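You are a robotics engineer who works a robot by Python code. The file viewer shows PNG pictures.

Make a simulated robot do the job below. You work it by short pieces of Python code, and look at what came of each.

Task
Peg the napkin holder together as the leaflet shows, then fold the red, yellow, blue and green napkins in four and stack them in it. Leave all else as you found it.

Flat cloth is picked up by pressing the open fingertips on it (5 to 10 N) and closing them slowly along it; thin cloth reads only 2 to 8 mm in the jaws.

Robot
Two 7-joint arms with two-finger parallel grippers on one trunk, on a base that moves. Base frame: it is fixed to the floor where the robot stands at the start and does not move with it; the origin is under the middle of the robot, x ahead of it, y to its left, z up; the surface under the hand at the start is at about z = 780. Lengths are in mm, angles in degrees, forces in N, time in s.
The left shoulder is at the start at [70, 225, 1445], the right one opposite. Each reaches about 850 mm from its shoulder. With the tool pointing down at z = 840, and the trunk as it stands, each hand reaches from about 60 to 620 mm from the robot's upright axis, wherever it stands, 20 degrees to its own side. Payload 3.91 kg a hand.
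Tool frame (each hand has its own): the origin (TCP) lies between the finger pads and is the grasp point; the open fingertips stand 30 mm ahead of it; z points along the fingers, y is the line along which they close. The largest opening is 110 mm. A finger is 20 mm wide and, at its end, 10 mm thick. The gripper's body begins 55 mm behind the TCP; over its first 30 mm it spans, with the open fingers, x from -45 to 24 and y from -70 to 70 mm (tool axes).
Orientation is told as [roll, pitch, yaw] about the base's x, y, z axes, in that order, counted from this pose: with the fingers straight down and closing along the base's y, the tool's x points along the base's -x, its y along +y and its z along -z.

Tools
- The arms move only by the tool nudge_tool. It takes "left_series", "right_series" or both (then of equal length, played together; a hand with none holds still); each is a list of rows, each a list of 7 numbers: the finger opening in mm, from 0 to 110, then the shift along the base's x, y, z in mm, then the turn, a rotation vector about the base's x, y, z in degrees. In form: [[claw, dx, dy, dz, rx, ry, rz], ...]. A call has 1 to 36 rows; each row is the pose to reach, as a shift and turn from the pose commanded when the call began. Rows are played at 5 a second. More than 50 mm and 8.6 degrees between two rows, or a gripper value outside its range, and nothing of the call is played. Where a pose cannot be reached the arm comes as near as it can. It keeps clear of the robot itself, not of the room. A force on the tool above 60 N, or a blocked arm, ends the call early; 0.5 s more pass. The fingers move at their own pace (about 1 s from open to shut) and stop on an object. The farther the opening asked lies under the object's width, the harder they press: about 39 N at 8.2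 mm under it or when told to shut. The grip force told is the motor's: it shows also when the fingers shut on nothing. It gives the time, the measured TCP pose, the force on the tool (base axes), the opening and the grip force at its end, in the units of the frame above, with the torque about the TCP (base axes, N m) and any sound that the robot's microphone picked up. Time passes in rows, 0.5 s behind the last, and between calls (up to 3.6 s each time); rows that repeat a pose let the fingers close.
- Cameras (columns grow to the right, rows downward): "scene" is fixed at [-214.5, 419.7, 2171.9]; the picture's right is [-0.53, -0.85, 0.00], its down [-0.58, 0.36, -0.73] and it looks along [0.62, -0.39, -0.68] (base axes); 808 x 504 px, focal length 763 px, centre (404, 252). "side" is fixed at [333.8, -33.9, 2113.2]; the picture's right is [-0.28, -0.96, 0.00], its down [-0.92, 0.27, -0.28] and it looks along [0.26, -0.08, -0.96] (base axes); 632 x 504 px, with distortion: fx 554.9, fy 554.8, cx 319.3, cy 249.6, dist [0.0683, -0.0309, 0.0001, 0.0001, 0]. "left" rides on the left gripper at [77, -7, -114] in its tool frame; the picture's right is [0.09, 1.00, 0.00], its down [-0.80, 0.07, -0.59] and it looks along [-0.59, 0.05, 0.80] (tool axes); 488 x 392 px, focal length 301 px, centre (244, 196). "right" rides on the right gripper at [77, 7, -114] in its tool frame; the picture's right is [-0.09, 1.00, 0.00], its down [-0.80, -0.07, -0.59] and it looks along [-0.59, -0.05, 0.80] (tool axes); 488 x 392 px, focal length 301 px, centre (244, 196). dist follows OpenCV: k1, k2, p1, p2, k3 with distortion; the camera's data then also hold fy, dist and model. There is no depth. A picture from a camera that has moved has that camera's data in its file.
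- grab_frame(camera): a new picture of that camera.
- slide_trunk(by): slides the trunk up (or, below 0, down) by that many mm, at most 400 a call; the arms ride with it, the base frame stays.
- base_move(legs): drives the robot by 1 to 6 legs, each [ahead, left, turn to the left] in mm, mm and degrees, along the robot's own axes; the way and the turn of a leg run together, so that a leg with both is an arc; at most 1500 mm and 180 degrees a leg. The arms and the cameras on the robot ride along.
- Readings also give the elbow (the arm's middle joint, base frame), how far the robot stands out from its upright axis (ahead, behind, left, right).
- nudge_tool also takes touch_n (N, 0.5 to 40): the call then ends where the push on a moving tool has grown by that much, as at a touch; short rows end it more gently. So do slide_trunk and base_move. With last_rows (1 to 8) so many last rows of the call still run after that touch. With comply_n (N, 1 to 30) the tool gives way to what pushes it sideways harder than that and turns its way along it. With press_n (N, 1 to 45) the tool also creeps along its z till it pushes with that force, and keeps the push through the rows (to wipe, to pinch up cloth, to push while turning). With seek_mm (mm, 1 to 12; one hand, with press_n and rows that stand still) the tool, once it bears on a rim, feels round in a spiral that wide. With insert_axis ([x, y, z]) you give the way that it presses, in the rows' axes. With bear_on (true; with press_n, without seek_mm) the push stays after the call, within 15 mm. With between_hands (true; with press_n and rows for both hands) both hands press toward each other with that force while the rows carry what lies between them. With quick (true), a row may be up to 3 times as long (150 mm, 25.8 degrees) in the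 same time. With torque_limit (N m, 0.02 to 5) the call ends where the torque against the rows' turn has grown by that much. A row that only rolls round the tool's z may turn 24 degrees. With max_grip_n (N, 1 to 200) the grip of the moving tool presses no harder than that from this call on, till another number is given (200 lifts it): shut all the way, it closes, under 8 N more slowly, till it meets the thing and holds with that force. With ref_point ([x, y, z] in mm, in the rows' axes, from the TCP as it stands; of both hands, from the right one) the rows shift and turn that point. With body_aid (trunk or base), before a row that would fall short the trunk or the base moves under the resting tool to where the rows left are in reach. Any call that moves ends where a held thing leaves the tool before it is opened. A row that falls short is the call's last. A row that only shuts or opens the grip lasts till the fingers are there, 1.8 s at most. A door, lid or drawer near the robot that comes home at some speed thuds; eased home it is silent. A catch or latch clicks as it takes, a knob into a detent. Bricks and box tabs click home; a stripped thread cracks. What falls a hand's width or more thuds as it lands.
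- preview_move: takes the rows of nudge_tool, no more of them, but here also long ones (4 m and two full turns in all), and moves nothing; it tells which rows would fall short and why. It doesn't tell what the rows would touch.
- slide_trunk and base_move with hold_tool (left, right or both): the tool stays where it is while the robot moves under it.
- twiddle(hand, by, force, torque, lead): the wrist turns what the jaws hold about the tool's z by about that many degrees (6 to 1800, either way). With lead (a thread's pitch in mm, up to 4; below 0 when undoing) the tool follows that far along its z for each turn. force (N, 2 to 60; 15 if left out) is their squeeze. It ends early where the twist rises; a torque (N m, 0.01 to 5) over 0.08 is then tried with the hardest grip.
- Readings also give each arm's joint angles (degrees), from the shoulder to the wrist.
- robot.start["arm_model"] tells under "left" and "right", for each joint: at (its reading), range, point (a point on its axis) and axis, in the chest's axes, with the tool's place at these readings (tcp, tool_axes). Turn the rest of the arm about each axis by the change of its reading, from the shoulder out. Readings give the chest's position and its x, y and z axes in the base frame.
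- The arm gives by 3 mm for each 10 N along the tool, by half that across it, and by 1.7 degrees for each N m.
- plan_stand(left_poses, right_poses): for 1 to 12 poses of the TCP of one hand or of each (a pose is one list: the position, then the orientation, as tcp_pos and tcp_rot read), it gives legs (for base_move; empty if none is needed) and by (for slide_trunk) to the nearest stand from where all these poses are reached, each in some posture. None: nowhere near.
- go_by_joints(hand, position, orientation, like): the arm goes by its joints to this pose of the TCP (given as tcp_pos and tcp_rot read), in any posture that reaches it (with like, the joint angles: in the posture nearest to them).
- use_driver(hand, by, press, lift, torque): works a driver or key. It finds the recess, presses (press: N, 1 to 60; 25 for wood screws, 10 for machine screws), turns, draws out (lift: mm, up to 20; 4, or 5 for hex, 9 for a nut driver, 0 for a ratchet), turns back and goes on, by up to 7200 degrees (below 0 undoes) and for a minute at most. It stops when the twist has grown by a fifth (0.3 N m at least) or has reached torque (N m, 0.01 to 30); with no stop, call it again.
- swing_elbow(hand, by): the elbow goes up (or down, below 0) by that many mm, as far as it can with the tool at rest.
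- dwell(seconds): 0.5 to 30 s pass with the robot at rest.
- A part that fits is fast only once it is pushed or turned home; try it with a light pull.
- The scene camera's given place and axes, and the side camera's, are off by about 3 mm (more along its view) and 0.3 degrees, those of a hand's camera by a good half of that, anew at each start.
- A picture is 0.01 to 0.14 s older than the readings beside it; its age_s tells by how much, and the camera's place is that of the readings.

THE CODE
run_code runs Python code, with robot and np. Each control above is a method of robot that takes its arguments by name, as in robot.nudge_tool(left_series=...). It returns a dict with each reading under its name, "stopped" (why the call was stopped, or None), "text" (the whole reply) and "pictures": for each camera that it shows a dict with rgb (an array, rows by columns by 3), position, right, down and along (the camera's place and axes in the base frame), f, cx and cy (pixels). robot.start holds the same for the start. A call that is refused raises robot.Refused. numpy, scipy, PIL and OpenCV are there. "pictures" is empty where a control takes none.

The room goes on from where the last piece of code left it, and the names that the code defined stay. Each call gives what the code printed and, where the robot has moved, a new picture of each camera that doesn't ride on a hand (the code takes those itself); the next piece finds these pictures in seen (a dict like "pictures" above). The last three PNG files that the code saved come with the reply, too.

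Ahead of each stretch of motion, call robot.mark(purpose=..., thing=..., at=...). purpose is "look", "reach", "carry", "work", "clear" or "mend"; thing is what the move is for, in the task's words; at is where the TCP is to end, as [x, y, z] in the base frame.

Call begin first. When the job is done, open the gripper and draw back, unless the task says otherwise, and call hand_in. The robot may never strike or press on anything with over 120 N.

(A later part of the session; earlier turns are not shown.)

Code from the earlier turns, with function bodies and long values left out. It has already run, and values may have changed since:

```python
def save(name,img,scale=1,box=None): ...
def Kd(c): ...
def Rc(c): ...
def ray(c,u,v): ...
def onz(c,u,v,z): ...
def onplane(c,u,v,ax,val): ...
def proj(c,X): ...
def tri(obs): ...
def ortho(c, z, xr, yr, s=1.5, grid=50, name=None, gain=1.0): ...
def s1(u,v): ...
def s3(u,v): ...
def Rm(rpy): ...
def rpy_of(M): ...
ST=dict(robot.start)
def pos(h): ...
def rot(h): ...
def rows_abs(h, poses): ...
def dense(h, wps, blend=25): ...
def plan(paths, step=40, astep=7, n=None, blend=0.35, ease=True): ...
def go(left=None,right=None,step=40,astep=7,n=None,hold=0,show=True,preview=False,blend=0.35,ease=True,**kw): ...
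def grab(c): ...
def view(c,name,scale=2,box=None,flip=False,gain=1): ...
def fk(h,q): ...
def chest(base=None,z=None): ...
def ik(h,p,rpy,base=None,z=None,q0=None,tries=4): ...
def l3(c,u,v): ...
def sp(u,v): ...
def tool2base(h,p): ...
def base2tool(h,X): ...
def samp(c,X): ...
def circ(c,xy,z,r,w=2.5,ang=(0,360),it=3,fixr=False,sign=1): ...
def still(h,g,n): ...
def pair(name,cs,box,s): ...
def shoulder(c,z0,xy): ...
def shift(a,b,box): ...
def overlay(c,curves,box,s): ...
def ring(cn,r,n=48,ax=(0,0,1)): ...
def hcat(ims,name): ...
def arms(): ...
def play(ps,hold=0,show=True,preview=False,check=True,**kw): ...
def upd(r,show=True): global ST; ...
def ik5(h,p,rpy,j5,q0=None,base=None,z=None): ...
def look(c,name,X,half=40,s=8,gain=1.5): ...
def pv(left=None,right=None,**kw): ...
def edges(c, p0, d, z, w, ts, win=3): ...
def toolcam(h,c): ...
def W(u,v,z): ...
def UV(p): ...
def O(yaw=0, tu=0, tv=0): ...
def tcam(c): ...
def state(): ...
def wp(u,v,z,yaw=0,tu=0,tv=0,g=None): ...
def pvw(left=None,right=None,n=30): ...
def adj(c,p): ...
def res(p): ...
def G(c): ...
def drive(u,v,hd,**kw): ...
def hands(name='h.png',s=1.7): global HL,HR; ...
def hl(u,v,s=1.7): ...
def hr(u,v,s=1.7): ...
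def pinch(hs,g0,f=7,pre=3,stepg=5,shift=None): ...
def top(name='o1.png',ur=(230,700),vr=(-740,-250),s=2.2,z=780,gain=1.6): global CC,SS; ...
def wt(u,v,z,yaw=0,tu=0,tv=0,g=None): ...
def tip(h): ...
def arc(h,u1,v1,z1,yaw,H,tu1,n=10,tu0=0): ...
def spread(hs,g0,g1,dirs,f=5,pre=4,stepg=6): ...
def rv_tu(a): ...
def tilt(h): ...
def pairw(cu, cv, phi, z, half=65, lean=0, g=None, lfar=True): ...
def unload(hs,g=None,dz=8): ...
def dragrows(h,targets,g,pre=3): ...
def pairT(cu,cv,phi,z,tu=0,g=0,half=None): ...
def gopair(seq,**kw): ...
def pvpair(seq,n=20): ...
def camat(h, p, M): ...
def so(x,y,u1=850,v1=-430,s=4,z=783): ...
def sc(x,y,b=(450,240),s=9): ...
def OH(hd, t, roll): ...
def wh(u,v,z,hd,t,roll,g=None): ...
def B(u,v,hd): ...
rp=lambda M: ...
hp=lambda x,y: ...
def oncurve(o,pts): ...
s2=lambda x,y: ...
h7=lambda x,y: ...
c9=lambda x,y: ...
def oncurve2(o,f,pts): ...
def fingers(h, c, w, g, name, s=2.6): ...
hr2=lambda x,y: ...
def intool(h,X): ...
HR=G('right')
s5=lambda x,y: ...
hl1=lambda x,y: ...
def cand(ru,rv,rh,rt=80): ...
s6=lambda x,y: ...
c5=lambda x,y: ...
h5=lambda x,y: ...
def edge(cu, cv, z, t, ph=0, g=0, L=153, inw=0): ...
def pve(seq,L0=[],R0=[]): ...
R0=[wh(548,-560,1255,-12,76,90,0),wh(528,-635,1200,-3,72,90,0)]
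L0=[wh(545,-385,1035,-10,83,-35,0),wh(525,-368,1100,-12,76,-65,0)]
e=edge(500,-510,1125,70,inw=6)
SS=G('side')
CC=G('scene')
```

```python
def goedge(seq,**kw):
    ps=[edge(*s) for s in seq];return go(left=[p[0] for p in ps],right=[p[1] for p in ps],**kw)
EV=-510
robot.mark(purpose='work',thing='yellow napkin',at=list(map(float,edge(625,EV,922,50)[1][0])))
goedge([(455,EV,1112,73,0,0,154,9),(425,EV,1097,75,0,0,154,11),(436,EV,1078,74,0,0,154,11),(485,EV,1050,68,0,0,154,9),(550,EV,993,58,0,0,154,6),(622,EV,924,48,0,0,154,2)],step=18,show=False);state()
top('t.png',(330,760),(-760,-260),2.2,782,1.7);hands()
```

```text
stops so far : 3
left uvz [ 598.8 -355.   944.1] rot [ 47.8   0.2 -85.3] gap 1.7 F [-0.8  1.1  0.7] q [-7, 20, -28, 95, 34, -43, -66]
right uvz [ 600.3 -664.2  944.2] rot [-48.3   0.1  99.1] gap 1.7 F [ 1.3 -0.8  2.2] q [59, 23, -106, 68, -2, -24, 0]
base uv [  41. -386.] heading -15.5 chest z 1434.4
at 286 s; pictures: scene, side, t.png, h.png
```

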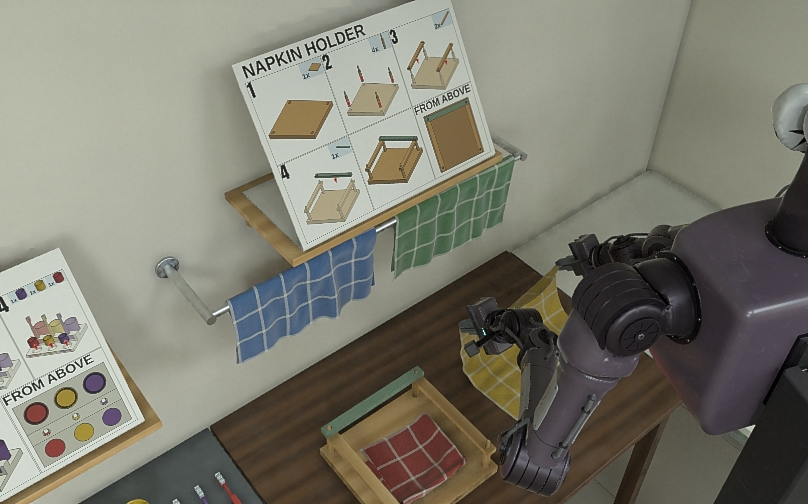

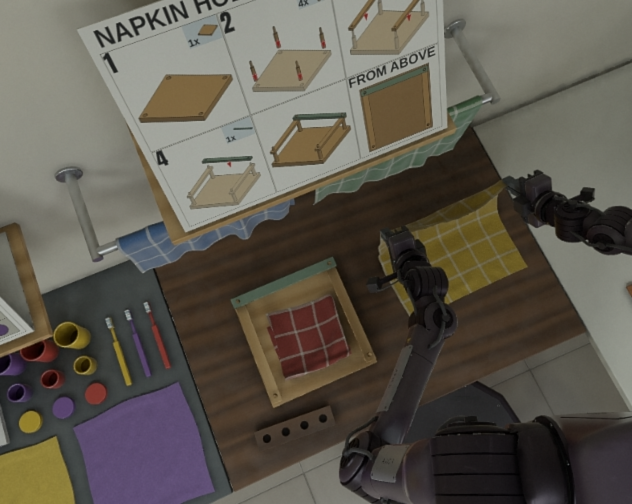

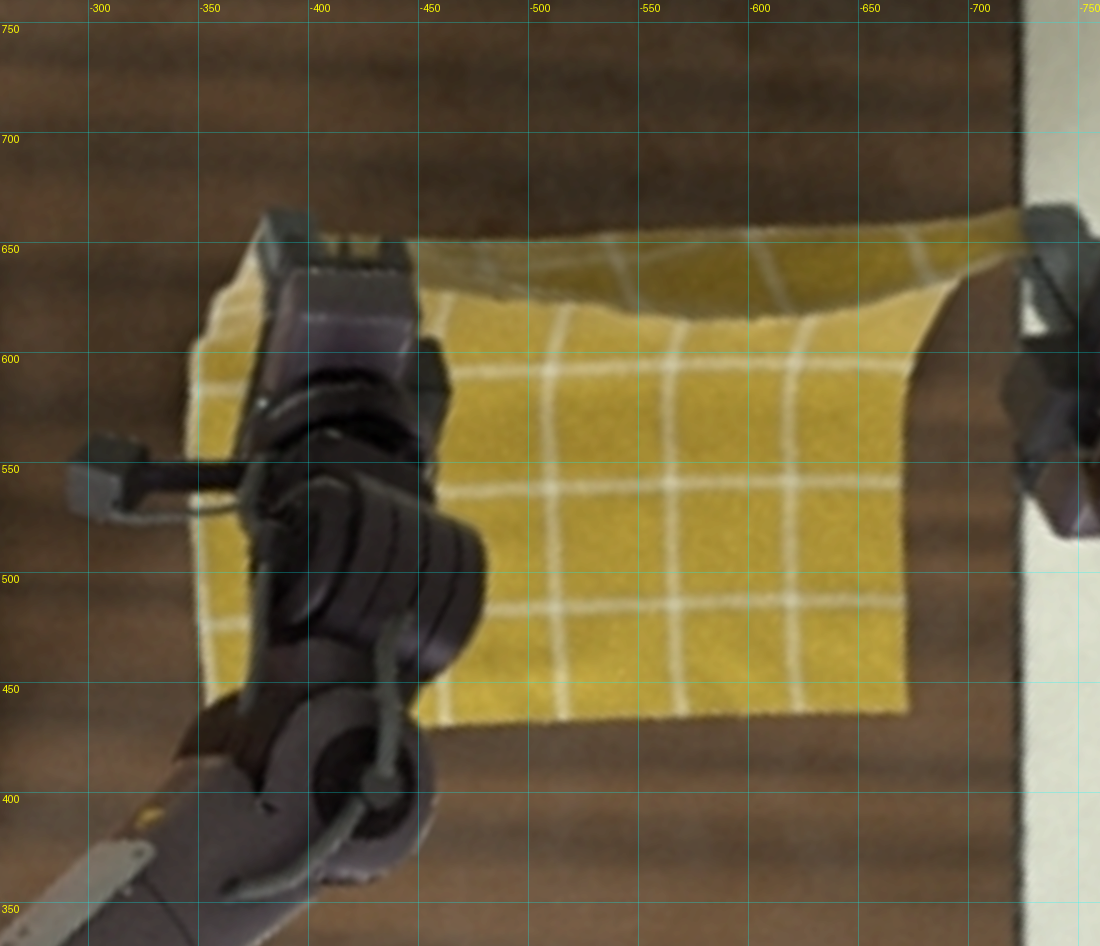

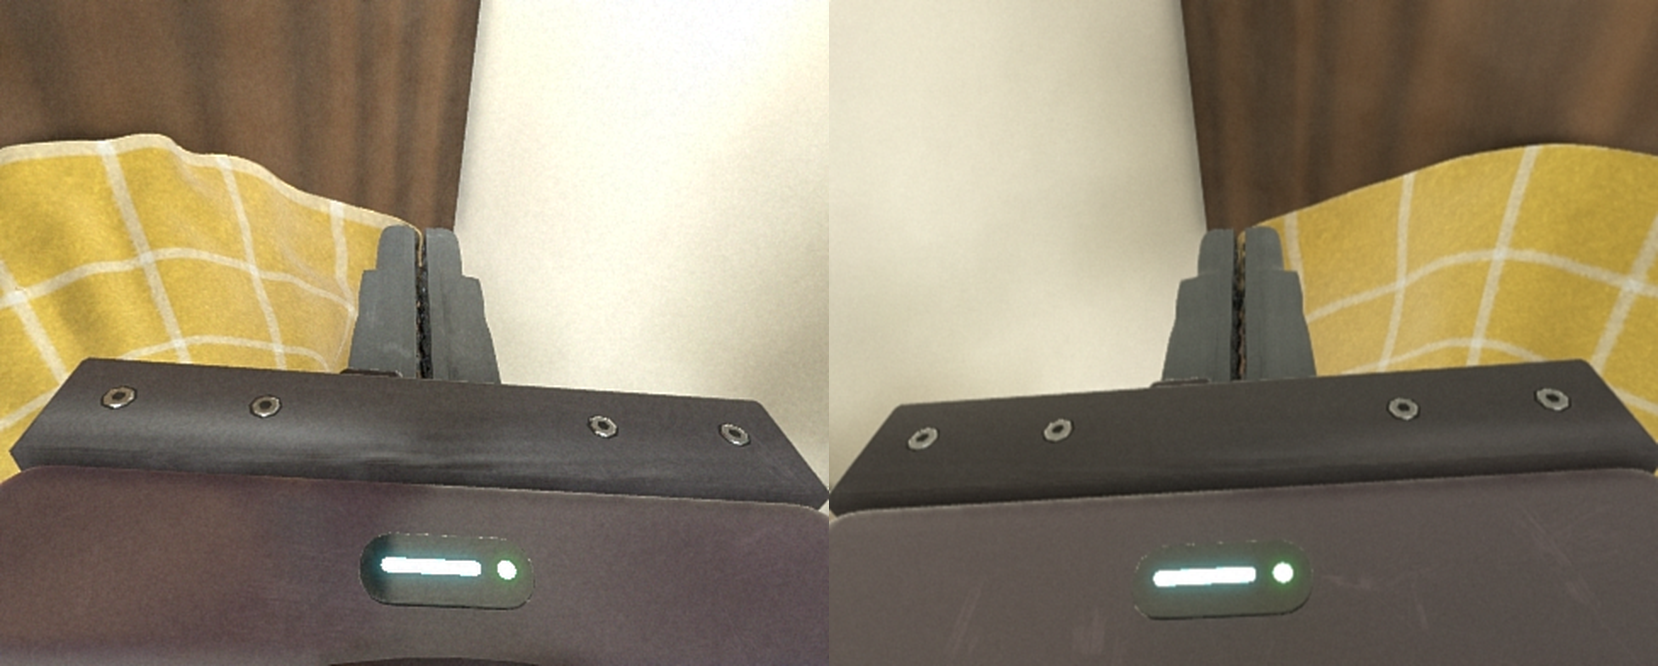

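```python
robot.mark(purpose='work',thing='yellow napkin',at=list(map(float,edge(452,-514,797,45,2)[1][0])))
goedge([(572,-511,917,47,0.5,0,153),(522,-512,893,46,1,0,152),(482,-513,853,45,1.5,0,152),(460,-514,815,45,2,0,151),(453,-514,797,45,2,0,151)],step=18,show=False);state()
top('t.png',(330,760),(-760,-260),2.2,784,1.7);hands()
```

```text
stops so far : 3
left uvz [ 426.3 -364.   818.6] rot [ 45.2  -0.2 -81. ] gap 1.7 F [ 1.2  0.8 -0.8] q [-18, 11, -42, 79, 50, -25, -59]
right uvz [ 437.2 -666.3  818.8] rot [-44.7   0.   99.1] gap 1.7 F [ 2.1 -0.9  2.2] q [45, 29, -118, 70, 19, -25, -6]
base uv [  41. -386.] heading -15.5 chest z 1435.2
at 290 s; pictures: scene, side, t.png, h.png
```

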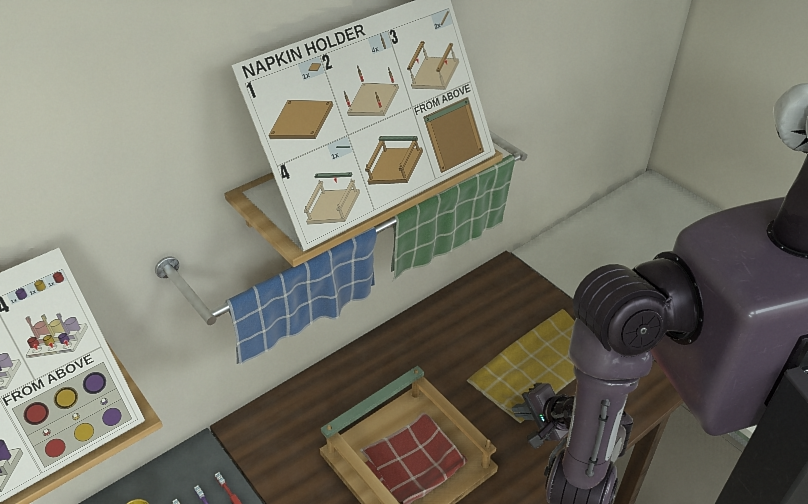

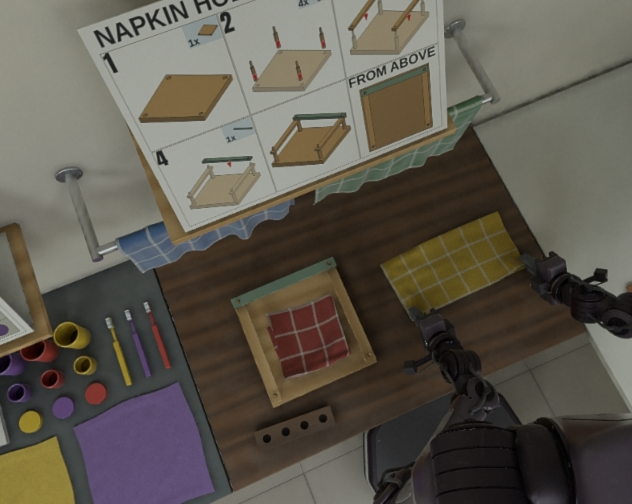

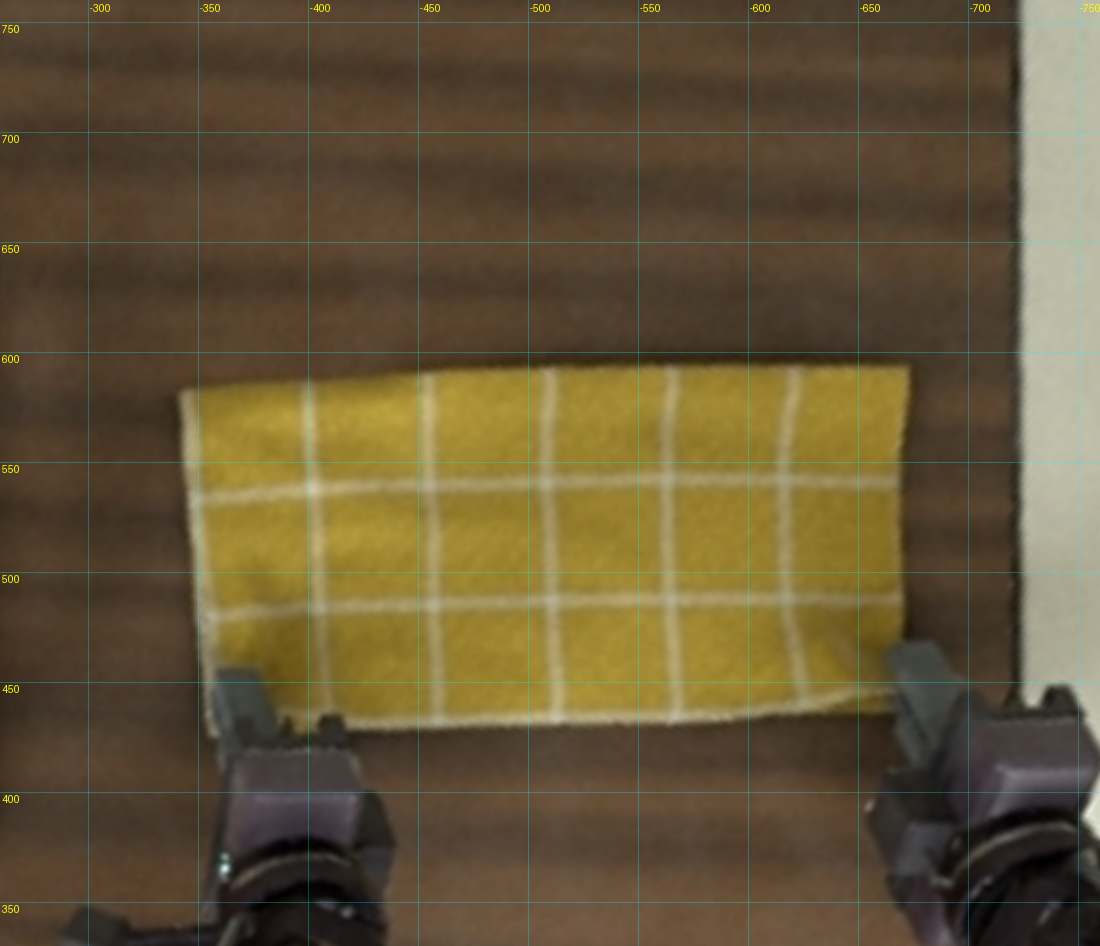

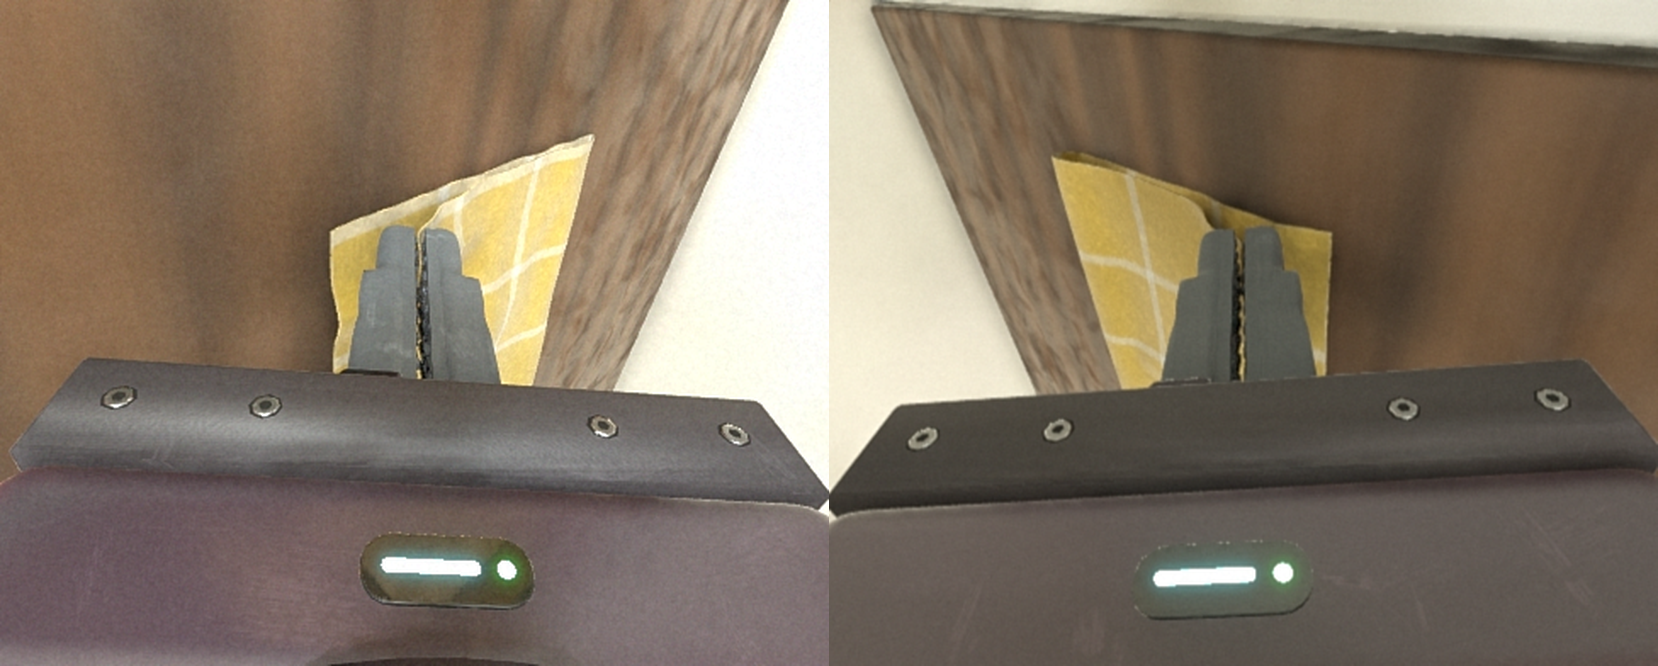

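```python
hw=63
def pairL(cu,cv,phi,z,tu=0,g=0):  # left hand far
    return pairT(cu,cv,phi-180,z,tu,g)
e0=edge(452,-514,798,45,2,13,151);e1=edge(420,-514,815,45,2,18,151);e2=edge(420,-514,860,35,2,30,145)
p=pairL(512,-510.5,1.5,830,0,44)
Lw=[e1[0],e2[0],wt(540,-400,880,-135,12,0,44),p[0]];Rw=[e1[1],e2[1],wt(440,-600,875,45,15,0,44),p[1]]
pf=pairL(512,-510.5,1.5,784,0,44)
print(pvw(Lw+[pf[0]],Rw+[pf[1]]))
robot.mark(purpose='clear',thing='yellow napkin',at=list(map(float,e2[1][0])))
go(left=[e0[0]],right=[e0[1]],n=2,show=False)
go(left=Lw[:2],right=Rw[:2],step=20,show=False)
top('t.png',(330,760),(-760,-260),2.2,784,1.7);hands()
```

```text
every row is in reach
   stops so far : 3
   stops so far : 3
at 293 s; pictures: scene, side, t.png, h.png
```

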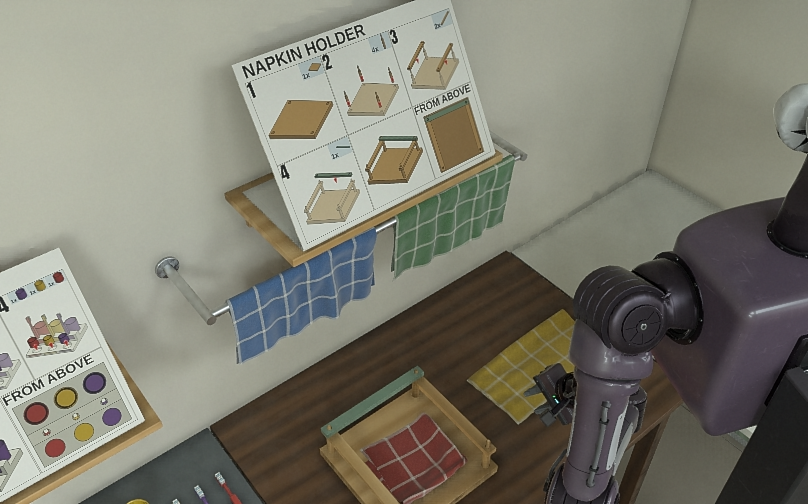

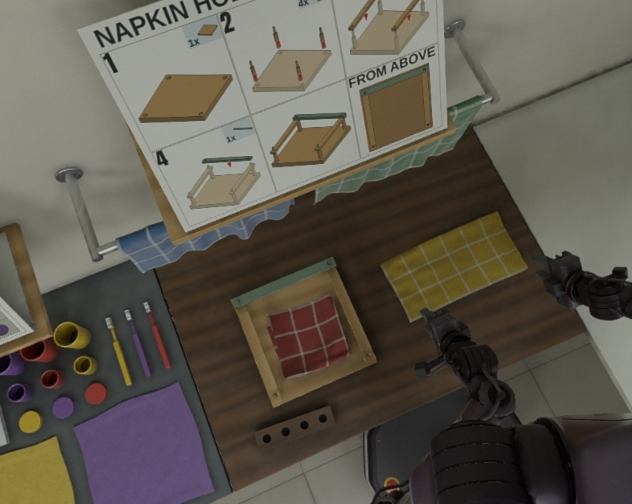

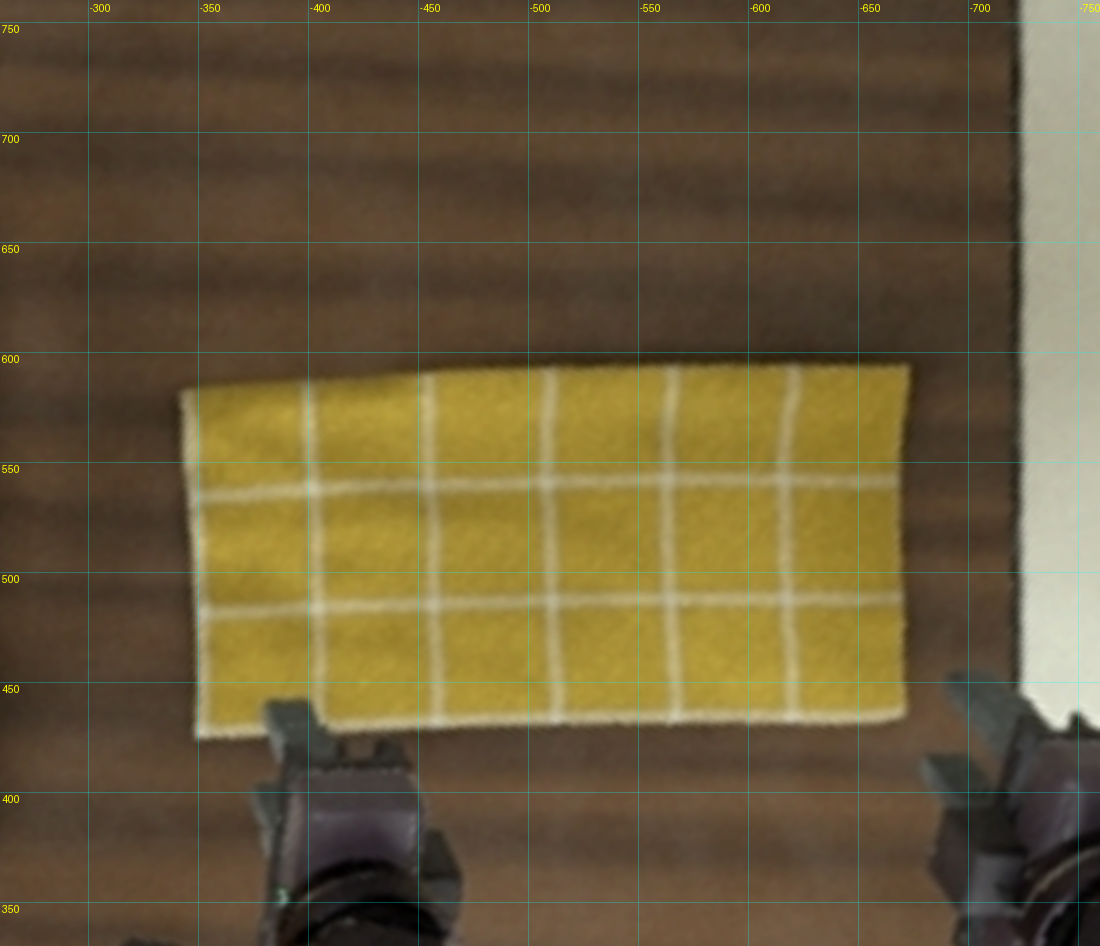

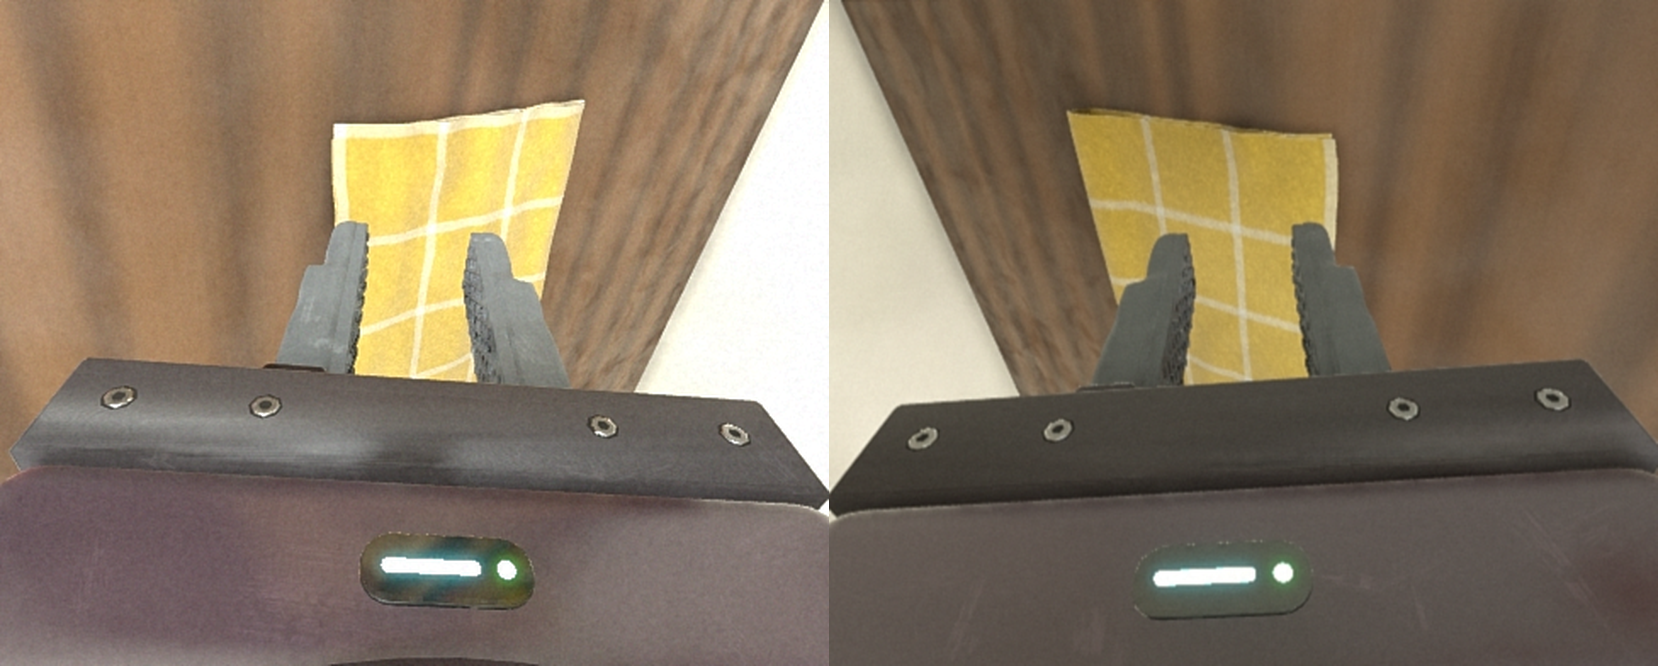

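```python
p=pairL(512,-514,1.5,825,0,44);pf=pairL(512,-514,1.5,787,0,44)
Lw=[wt(535,-400,880,-135,12,0,44),p[0],pf[0]];Rw=[wt(435,-605,875,45,15,0,44),p[1],pf[1]]
robot.mark(purpose='reach',thing='yellow napkin',at=list(map(float,pf[1][0])))
go(left=Lw,right=Rw,step=30,astep=8,show=False);state();print(tip('left'),tip('right'))
hands()
```

```text
stops so far : 3
left uvz [ 575.6 -511.5  816.7] rot [-3.000e-01  1.000e-01 -1.714e+02] gap 43.7 F [-0.4  1.3  0. ] q [35, -5, -21, 26, -15, -60, -122]
right uvz [ 447.8 -515.   816.2] rot [-0.2 -0.1  8.6] gap 43.8 F [ 0.5 -0.4  0.2] q [37, -5, -67, 38, -49, -47, 79]
base uv [  41. -386.] heading -15.5 chest z 1435.2
[ 575.60735676 -511.2968777   786.70045692] [ 447.82912897 -515.11192056  786.20022846]
at 298 s; pictures: scene, side, h.png
```

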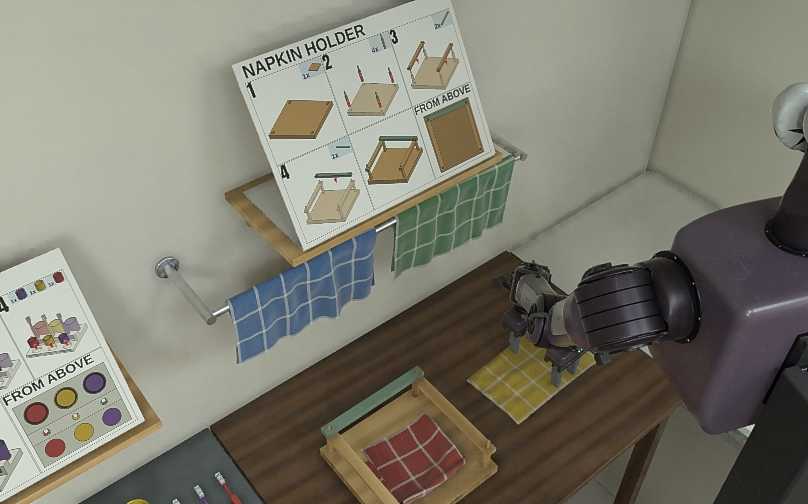

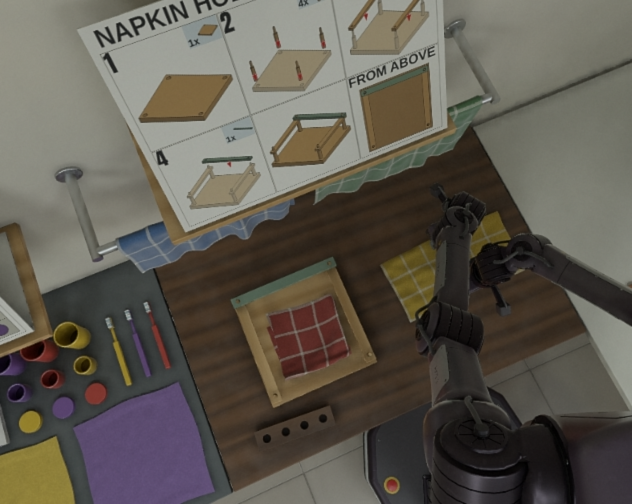

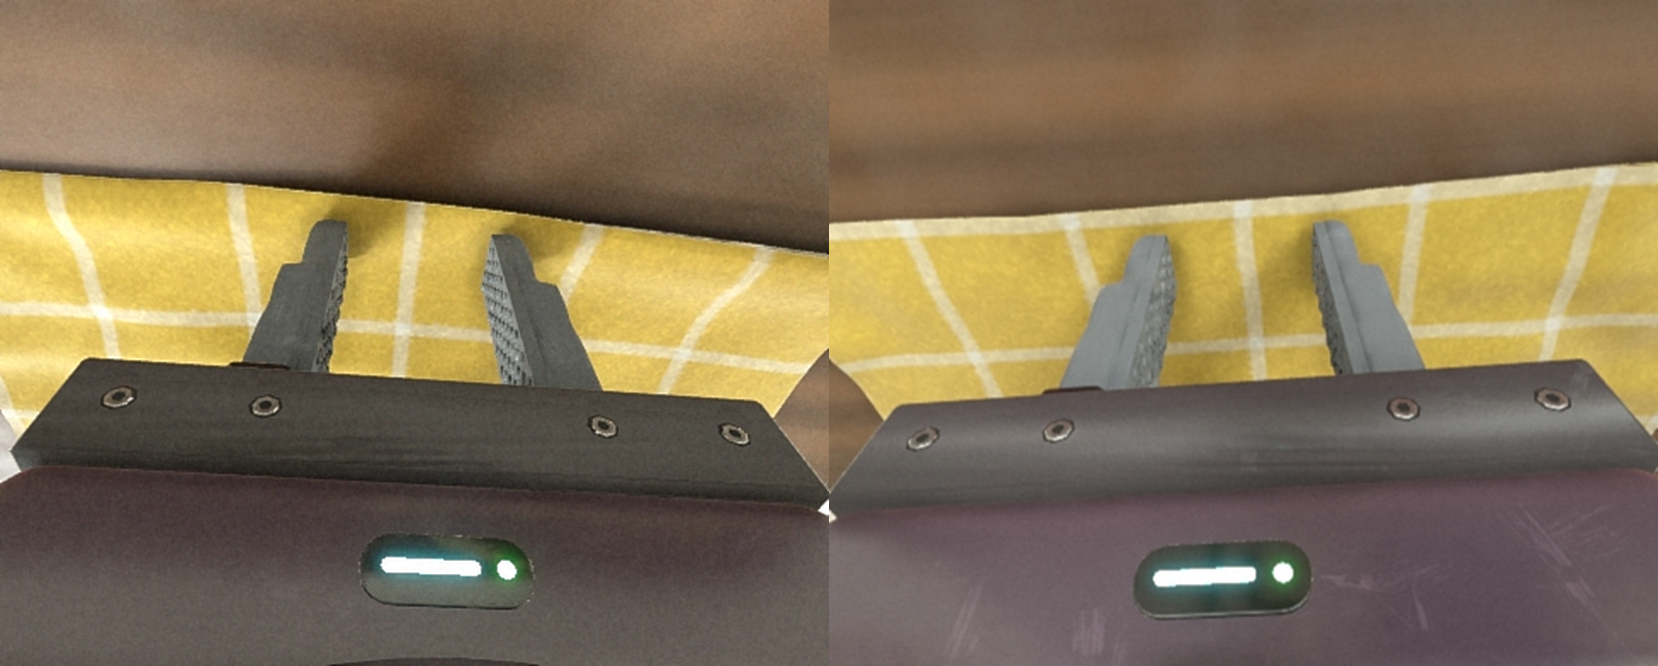

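```python
robot.mark(purpose='work',thing='yellow napkin',at=list(map(float,pos('right'))))
r=pinch(['left','right'],44,9,pre=2,stepg=6);print(tip('left'),tip('right'),r['text'][-400:])
hands()
```

```text
stops so far : 3
None
left uvz [ 576.6 -514.1  811.6] rot [ 1.000e-01  2.000e-01 -1.715e+02] gap 7.2 F [-0.9  0.6  8.9] q [39, -7, -21, 19, -14, -56, -124]
right uvz [ 449.3 -513.9  811.7] rot [ 0.1 -0.1  8.3] gap 8.3 F [-1.1 -1.2  9.1] q [37, -6, -67, 35, -48, -45, 77]
base uv [  41. -386.] heading -15.6 chest z 1435.3
[ 576.75034931 -514.15694046  781.60022846] [ 449.37301906 -513.83547662  781.70009139] eft joints allow a turn about the tool's z of: [60.0, -40.0]
right joints allow a turn about the tool's z of: [90.0, -170.0]
trunk travel left (down, up): [-930.0, 10.0]
robot x, y, heading: [87.7, -378.6, -15.6]
stands out: [640.0, 260.0, 290.0, 280.0]
chest position: [87.1, -380.4, 1435.3]
chest axes: [[0.9634, -0.2681, -0.0023], [0.2681, 0.9634, -0.0002], [0.0023, -0.0004, 1.0]]
stops so far: 3
at 301 s; pictures: scene, side, h.png
```

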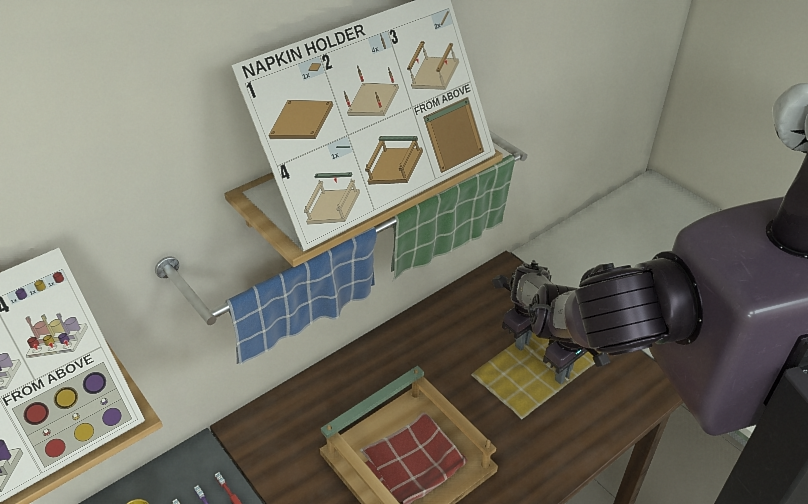

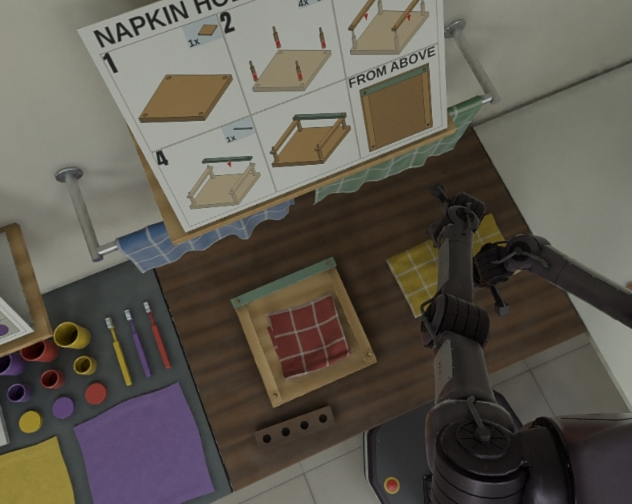

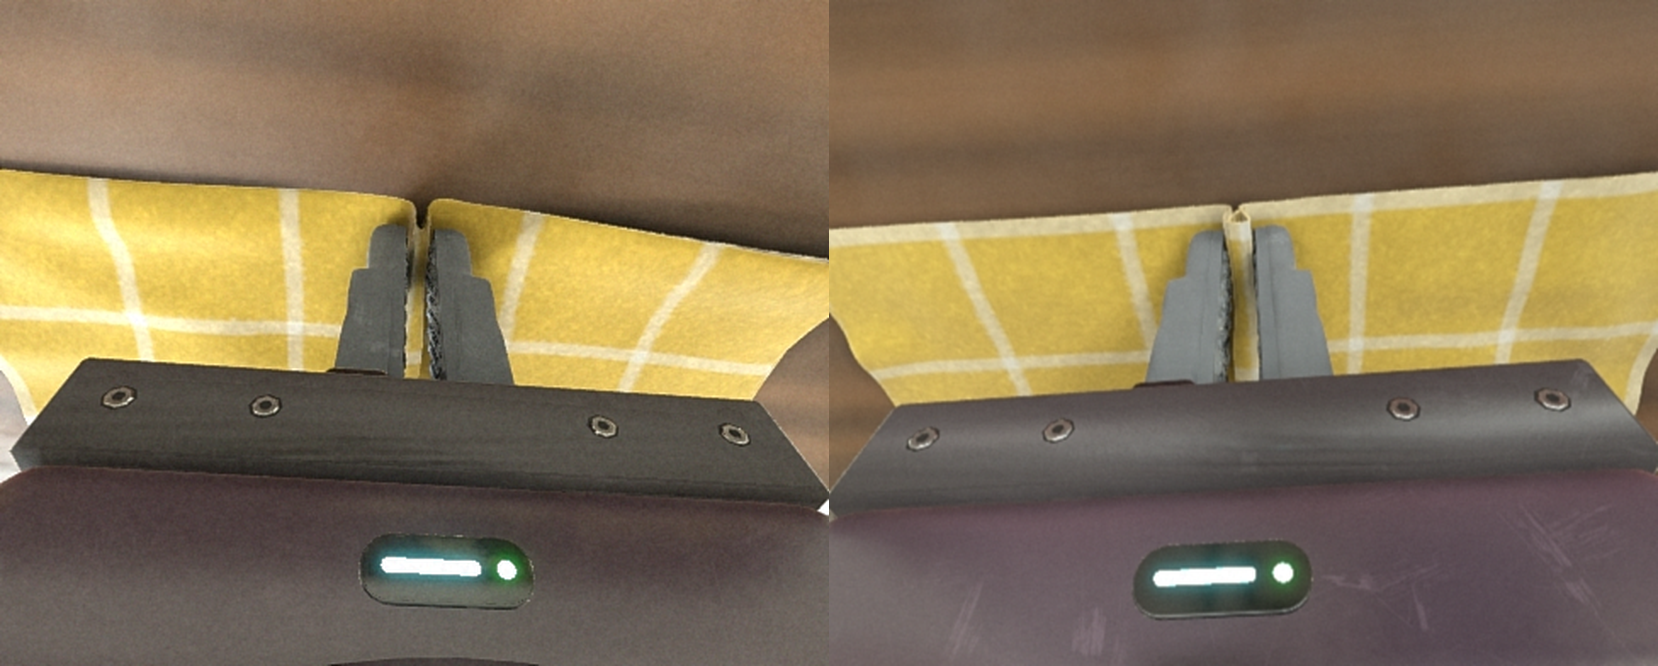

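```python
z0=[0,0,0,0,0,0,0]
r=upd(robot.nudge_tool(left_series=[z0],right_series=[z0]),show=False);print(r['stopped']);state()
a,b=tip('left'),tip('right');hw=np.linalg.norm((a-b)[:2])/2;cu,cv=((a+b)/2)[:2];ph=np.degrees(np.arctan2(*(a-b)[1::-1]));print(hw,cu,cv,ph)
def pvL(seq):
    ps=[pairL(*s) for s in seq];return pvw([p[0] for p in ps],[p[1] for p in ps],36)[:220]
def goL(seq,**kw):
    ps=[pairL(*s) for s in seq];return go(left=[p[0] for p in ps],right=[p[1] for p in ps],**kw)
seq=[(cu,cv,ph,850,0),(cu-3,cv,ph,930,3),(cu-12,cv,ph+8,985,10),(480,-520,35,990,16),(450,-535,67.5,990,20)]
print(pvL(seq))
hands()
```

```text
stops so far : 3
None
left uvz [ 576.6 -514.1  811.6] rot [ 1.000e-01  2.000e-01 -1.715e+02] gap 7.2 F [-1.2  0.9  9. ] q [39, -7, -21, 18, -14, -56, -124]
right uvz [ 449.3 -513.9  811.7] rot [ 0.1 -0.2  8.4] gap 8.3 F [-1.5 -1.3  9.5] q [37, -6, -67, 35, -48, -45, 77]
base uv [  41. -386.] heading -15.5 chest z 1435.3
63.66274452620742 513.0878094218446 -513.9955243068223 -0.1452729418303263
every row is in reach
at 301 s; pictures: scene, side, h.png
```

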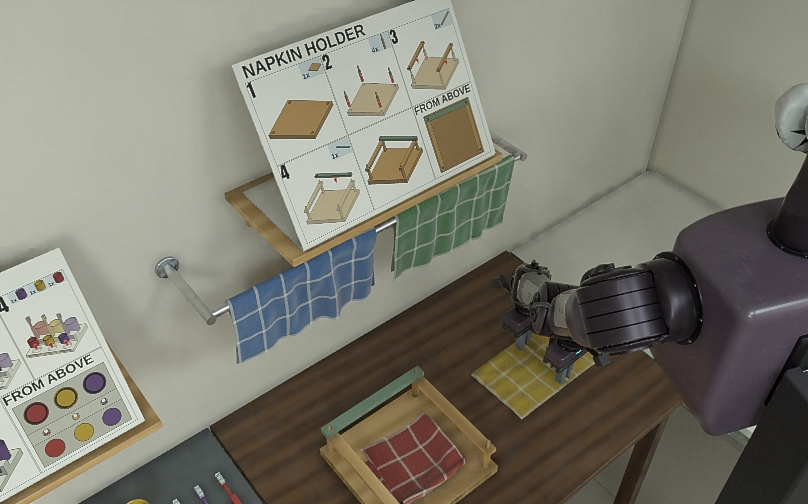

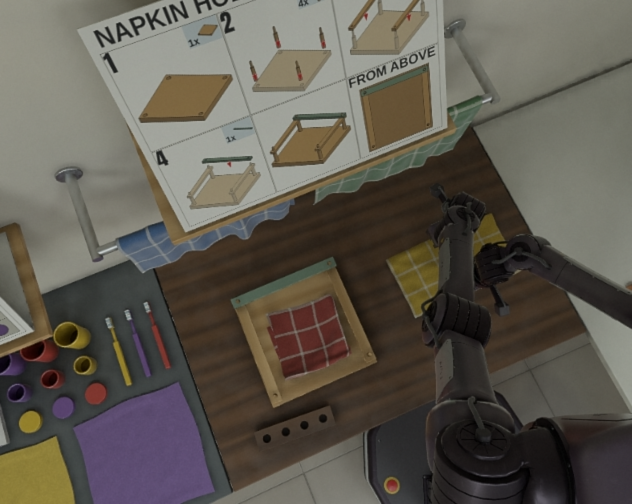

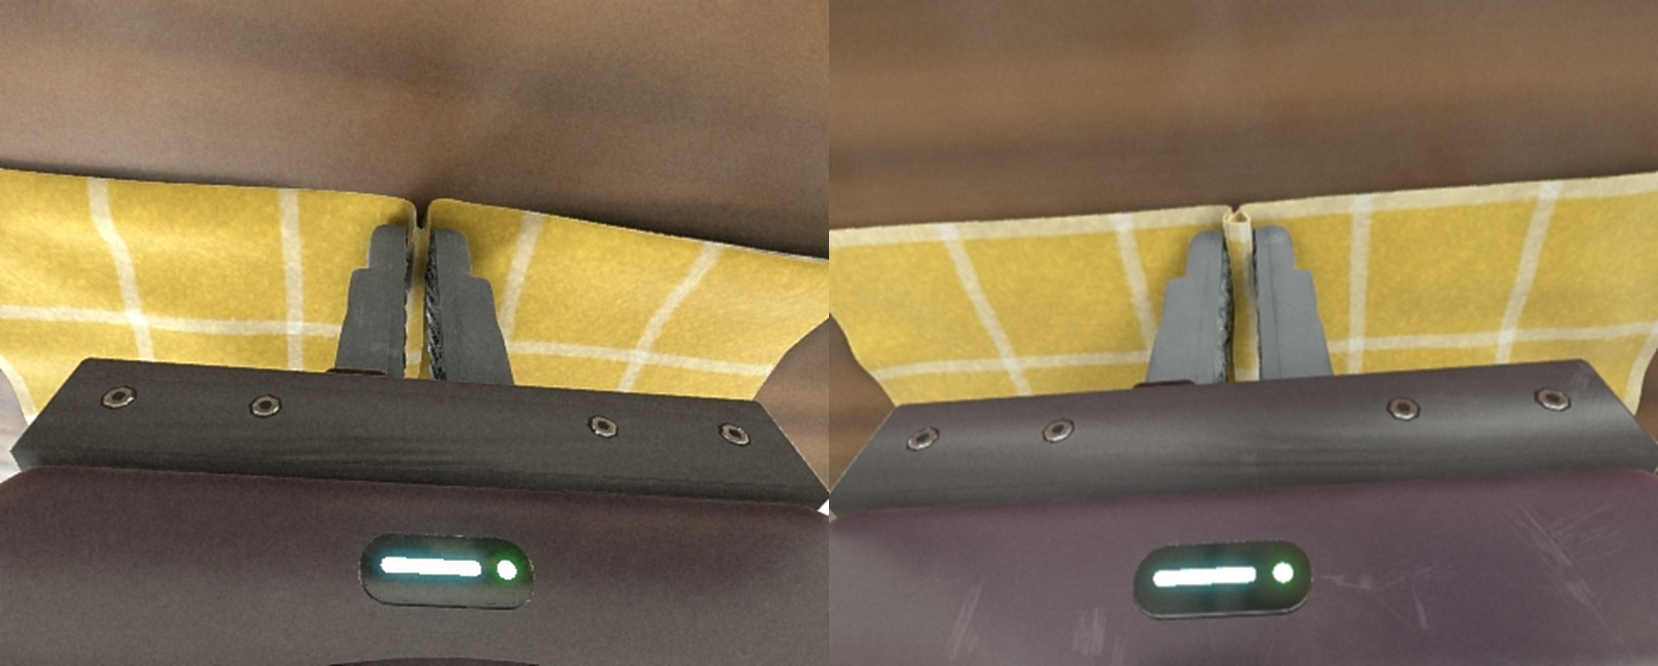

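```python
print({k:v for k,v in ST.items() if 'grip' in k})
robot.mark(purpose='work',thing='yellow napkin',at=list(map(float,pairL(cu,cv,ph,935)[1][0])))
goL([(cu,cv,ph,845,0)],step=18,show=False);state();hands()
```

```text
{'left_grip_force': 28.7, 'right_grip_force': 29.8}
   stops so far : 3
left uvz [ 575.5 -513.1  871. ] rot [   0.     0.  -172.8] gap 7.0 F [-1.3  1.  -1.7] q [28, -2, -19, 47, -25, -73, -116]
right uvz [ 448.1 -515.3  871.7] rot [ 0.1 -0.1  6.8] gap 8.1 F [-0.2  1.2 -1.8] q [36, 0, -60, 53, -62, -56, 90]
base uv [  41. -386.] heading -15.5 chest z 1435.2
at 303 s; pictures: scene, side, h.png
```

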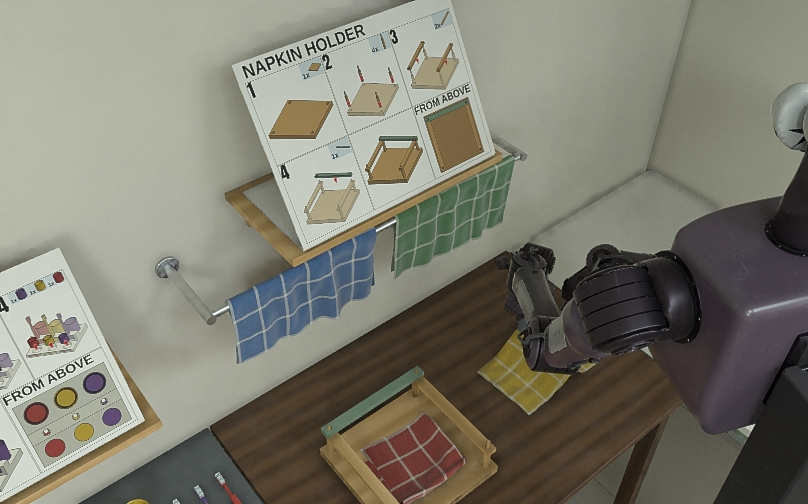

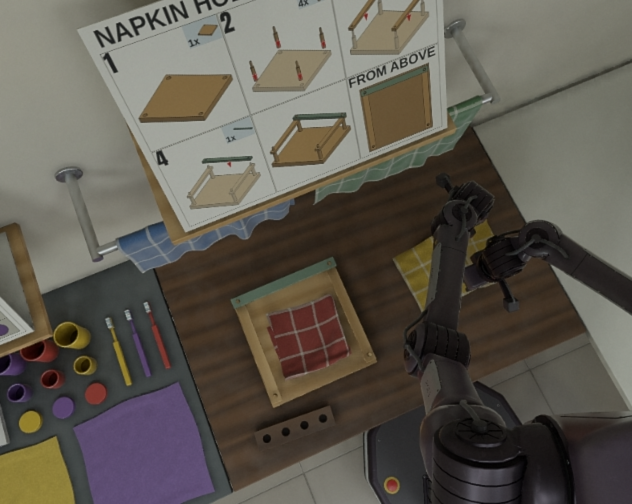

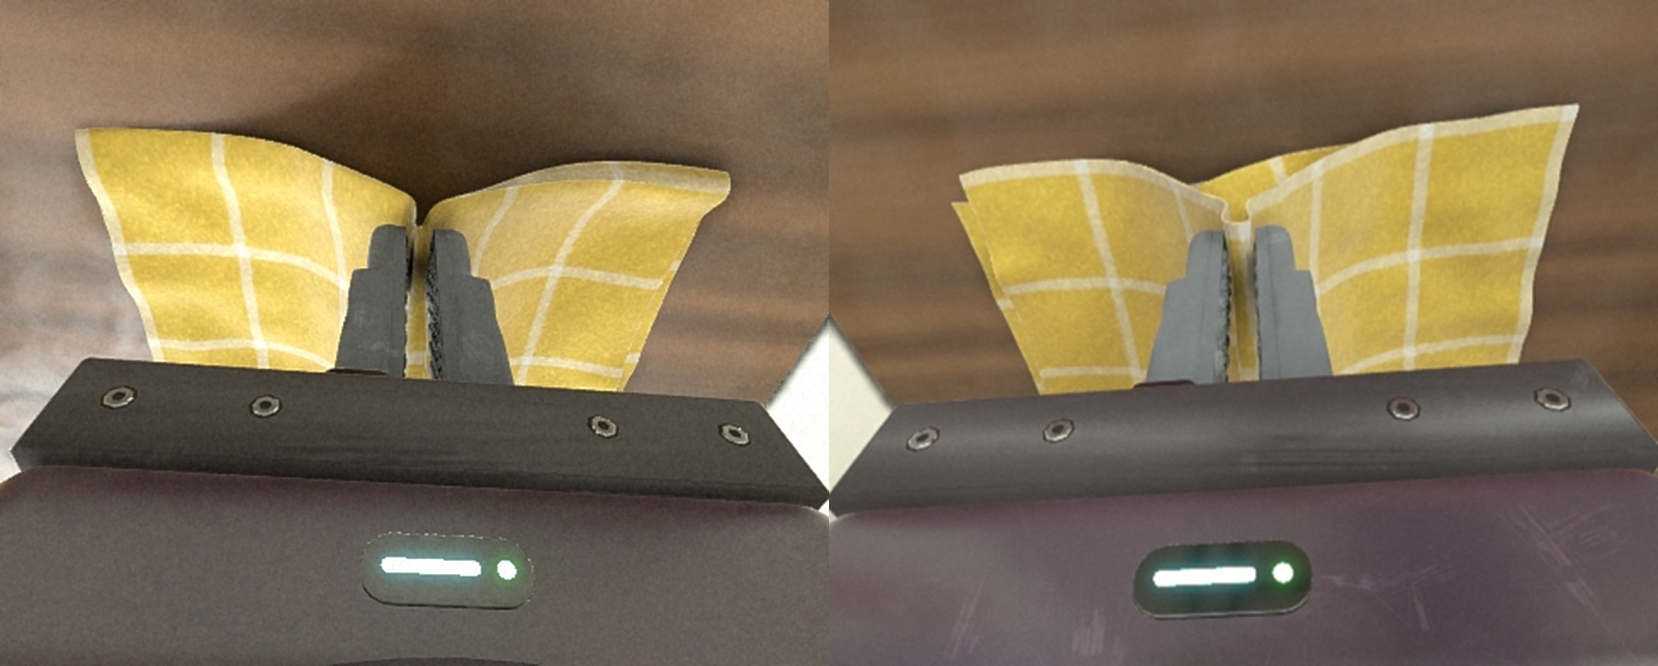

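```python
top('t.png',(380,660),(-700,-320),3,784,1.7);view(HR,'h.png',4,(50,30,470,240));view(CC,'s.png',8,(465,310,605,430),gain=1.4)
```

```text
at 303 s; pictures: t.png, h.png, s.png
```

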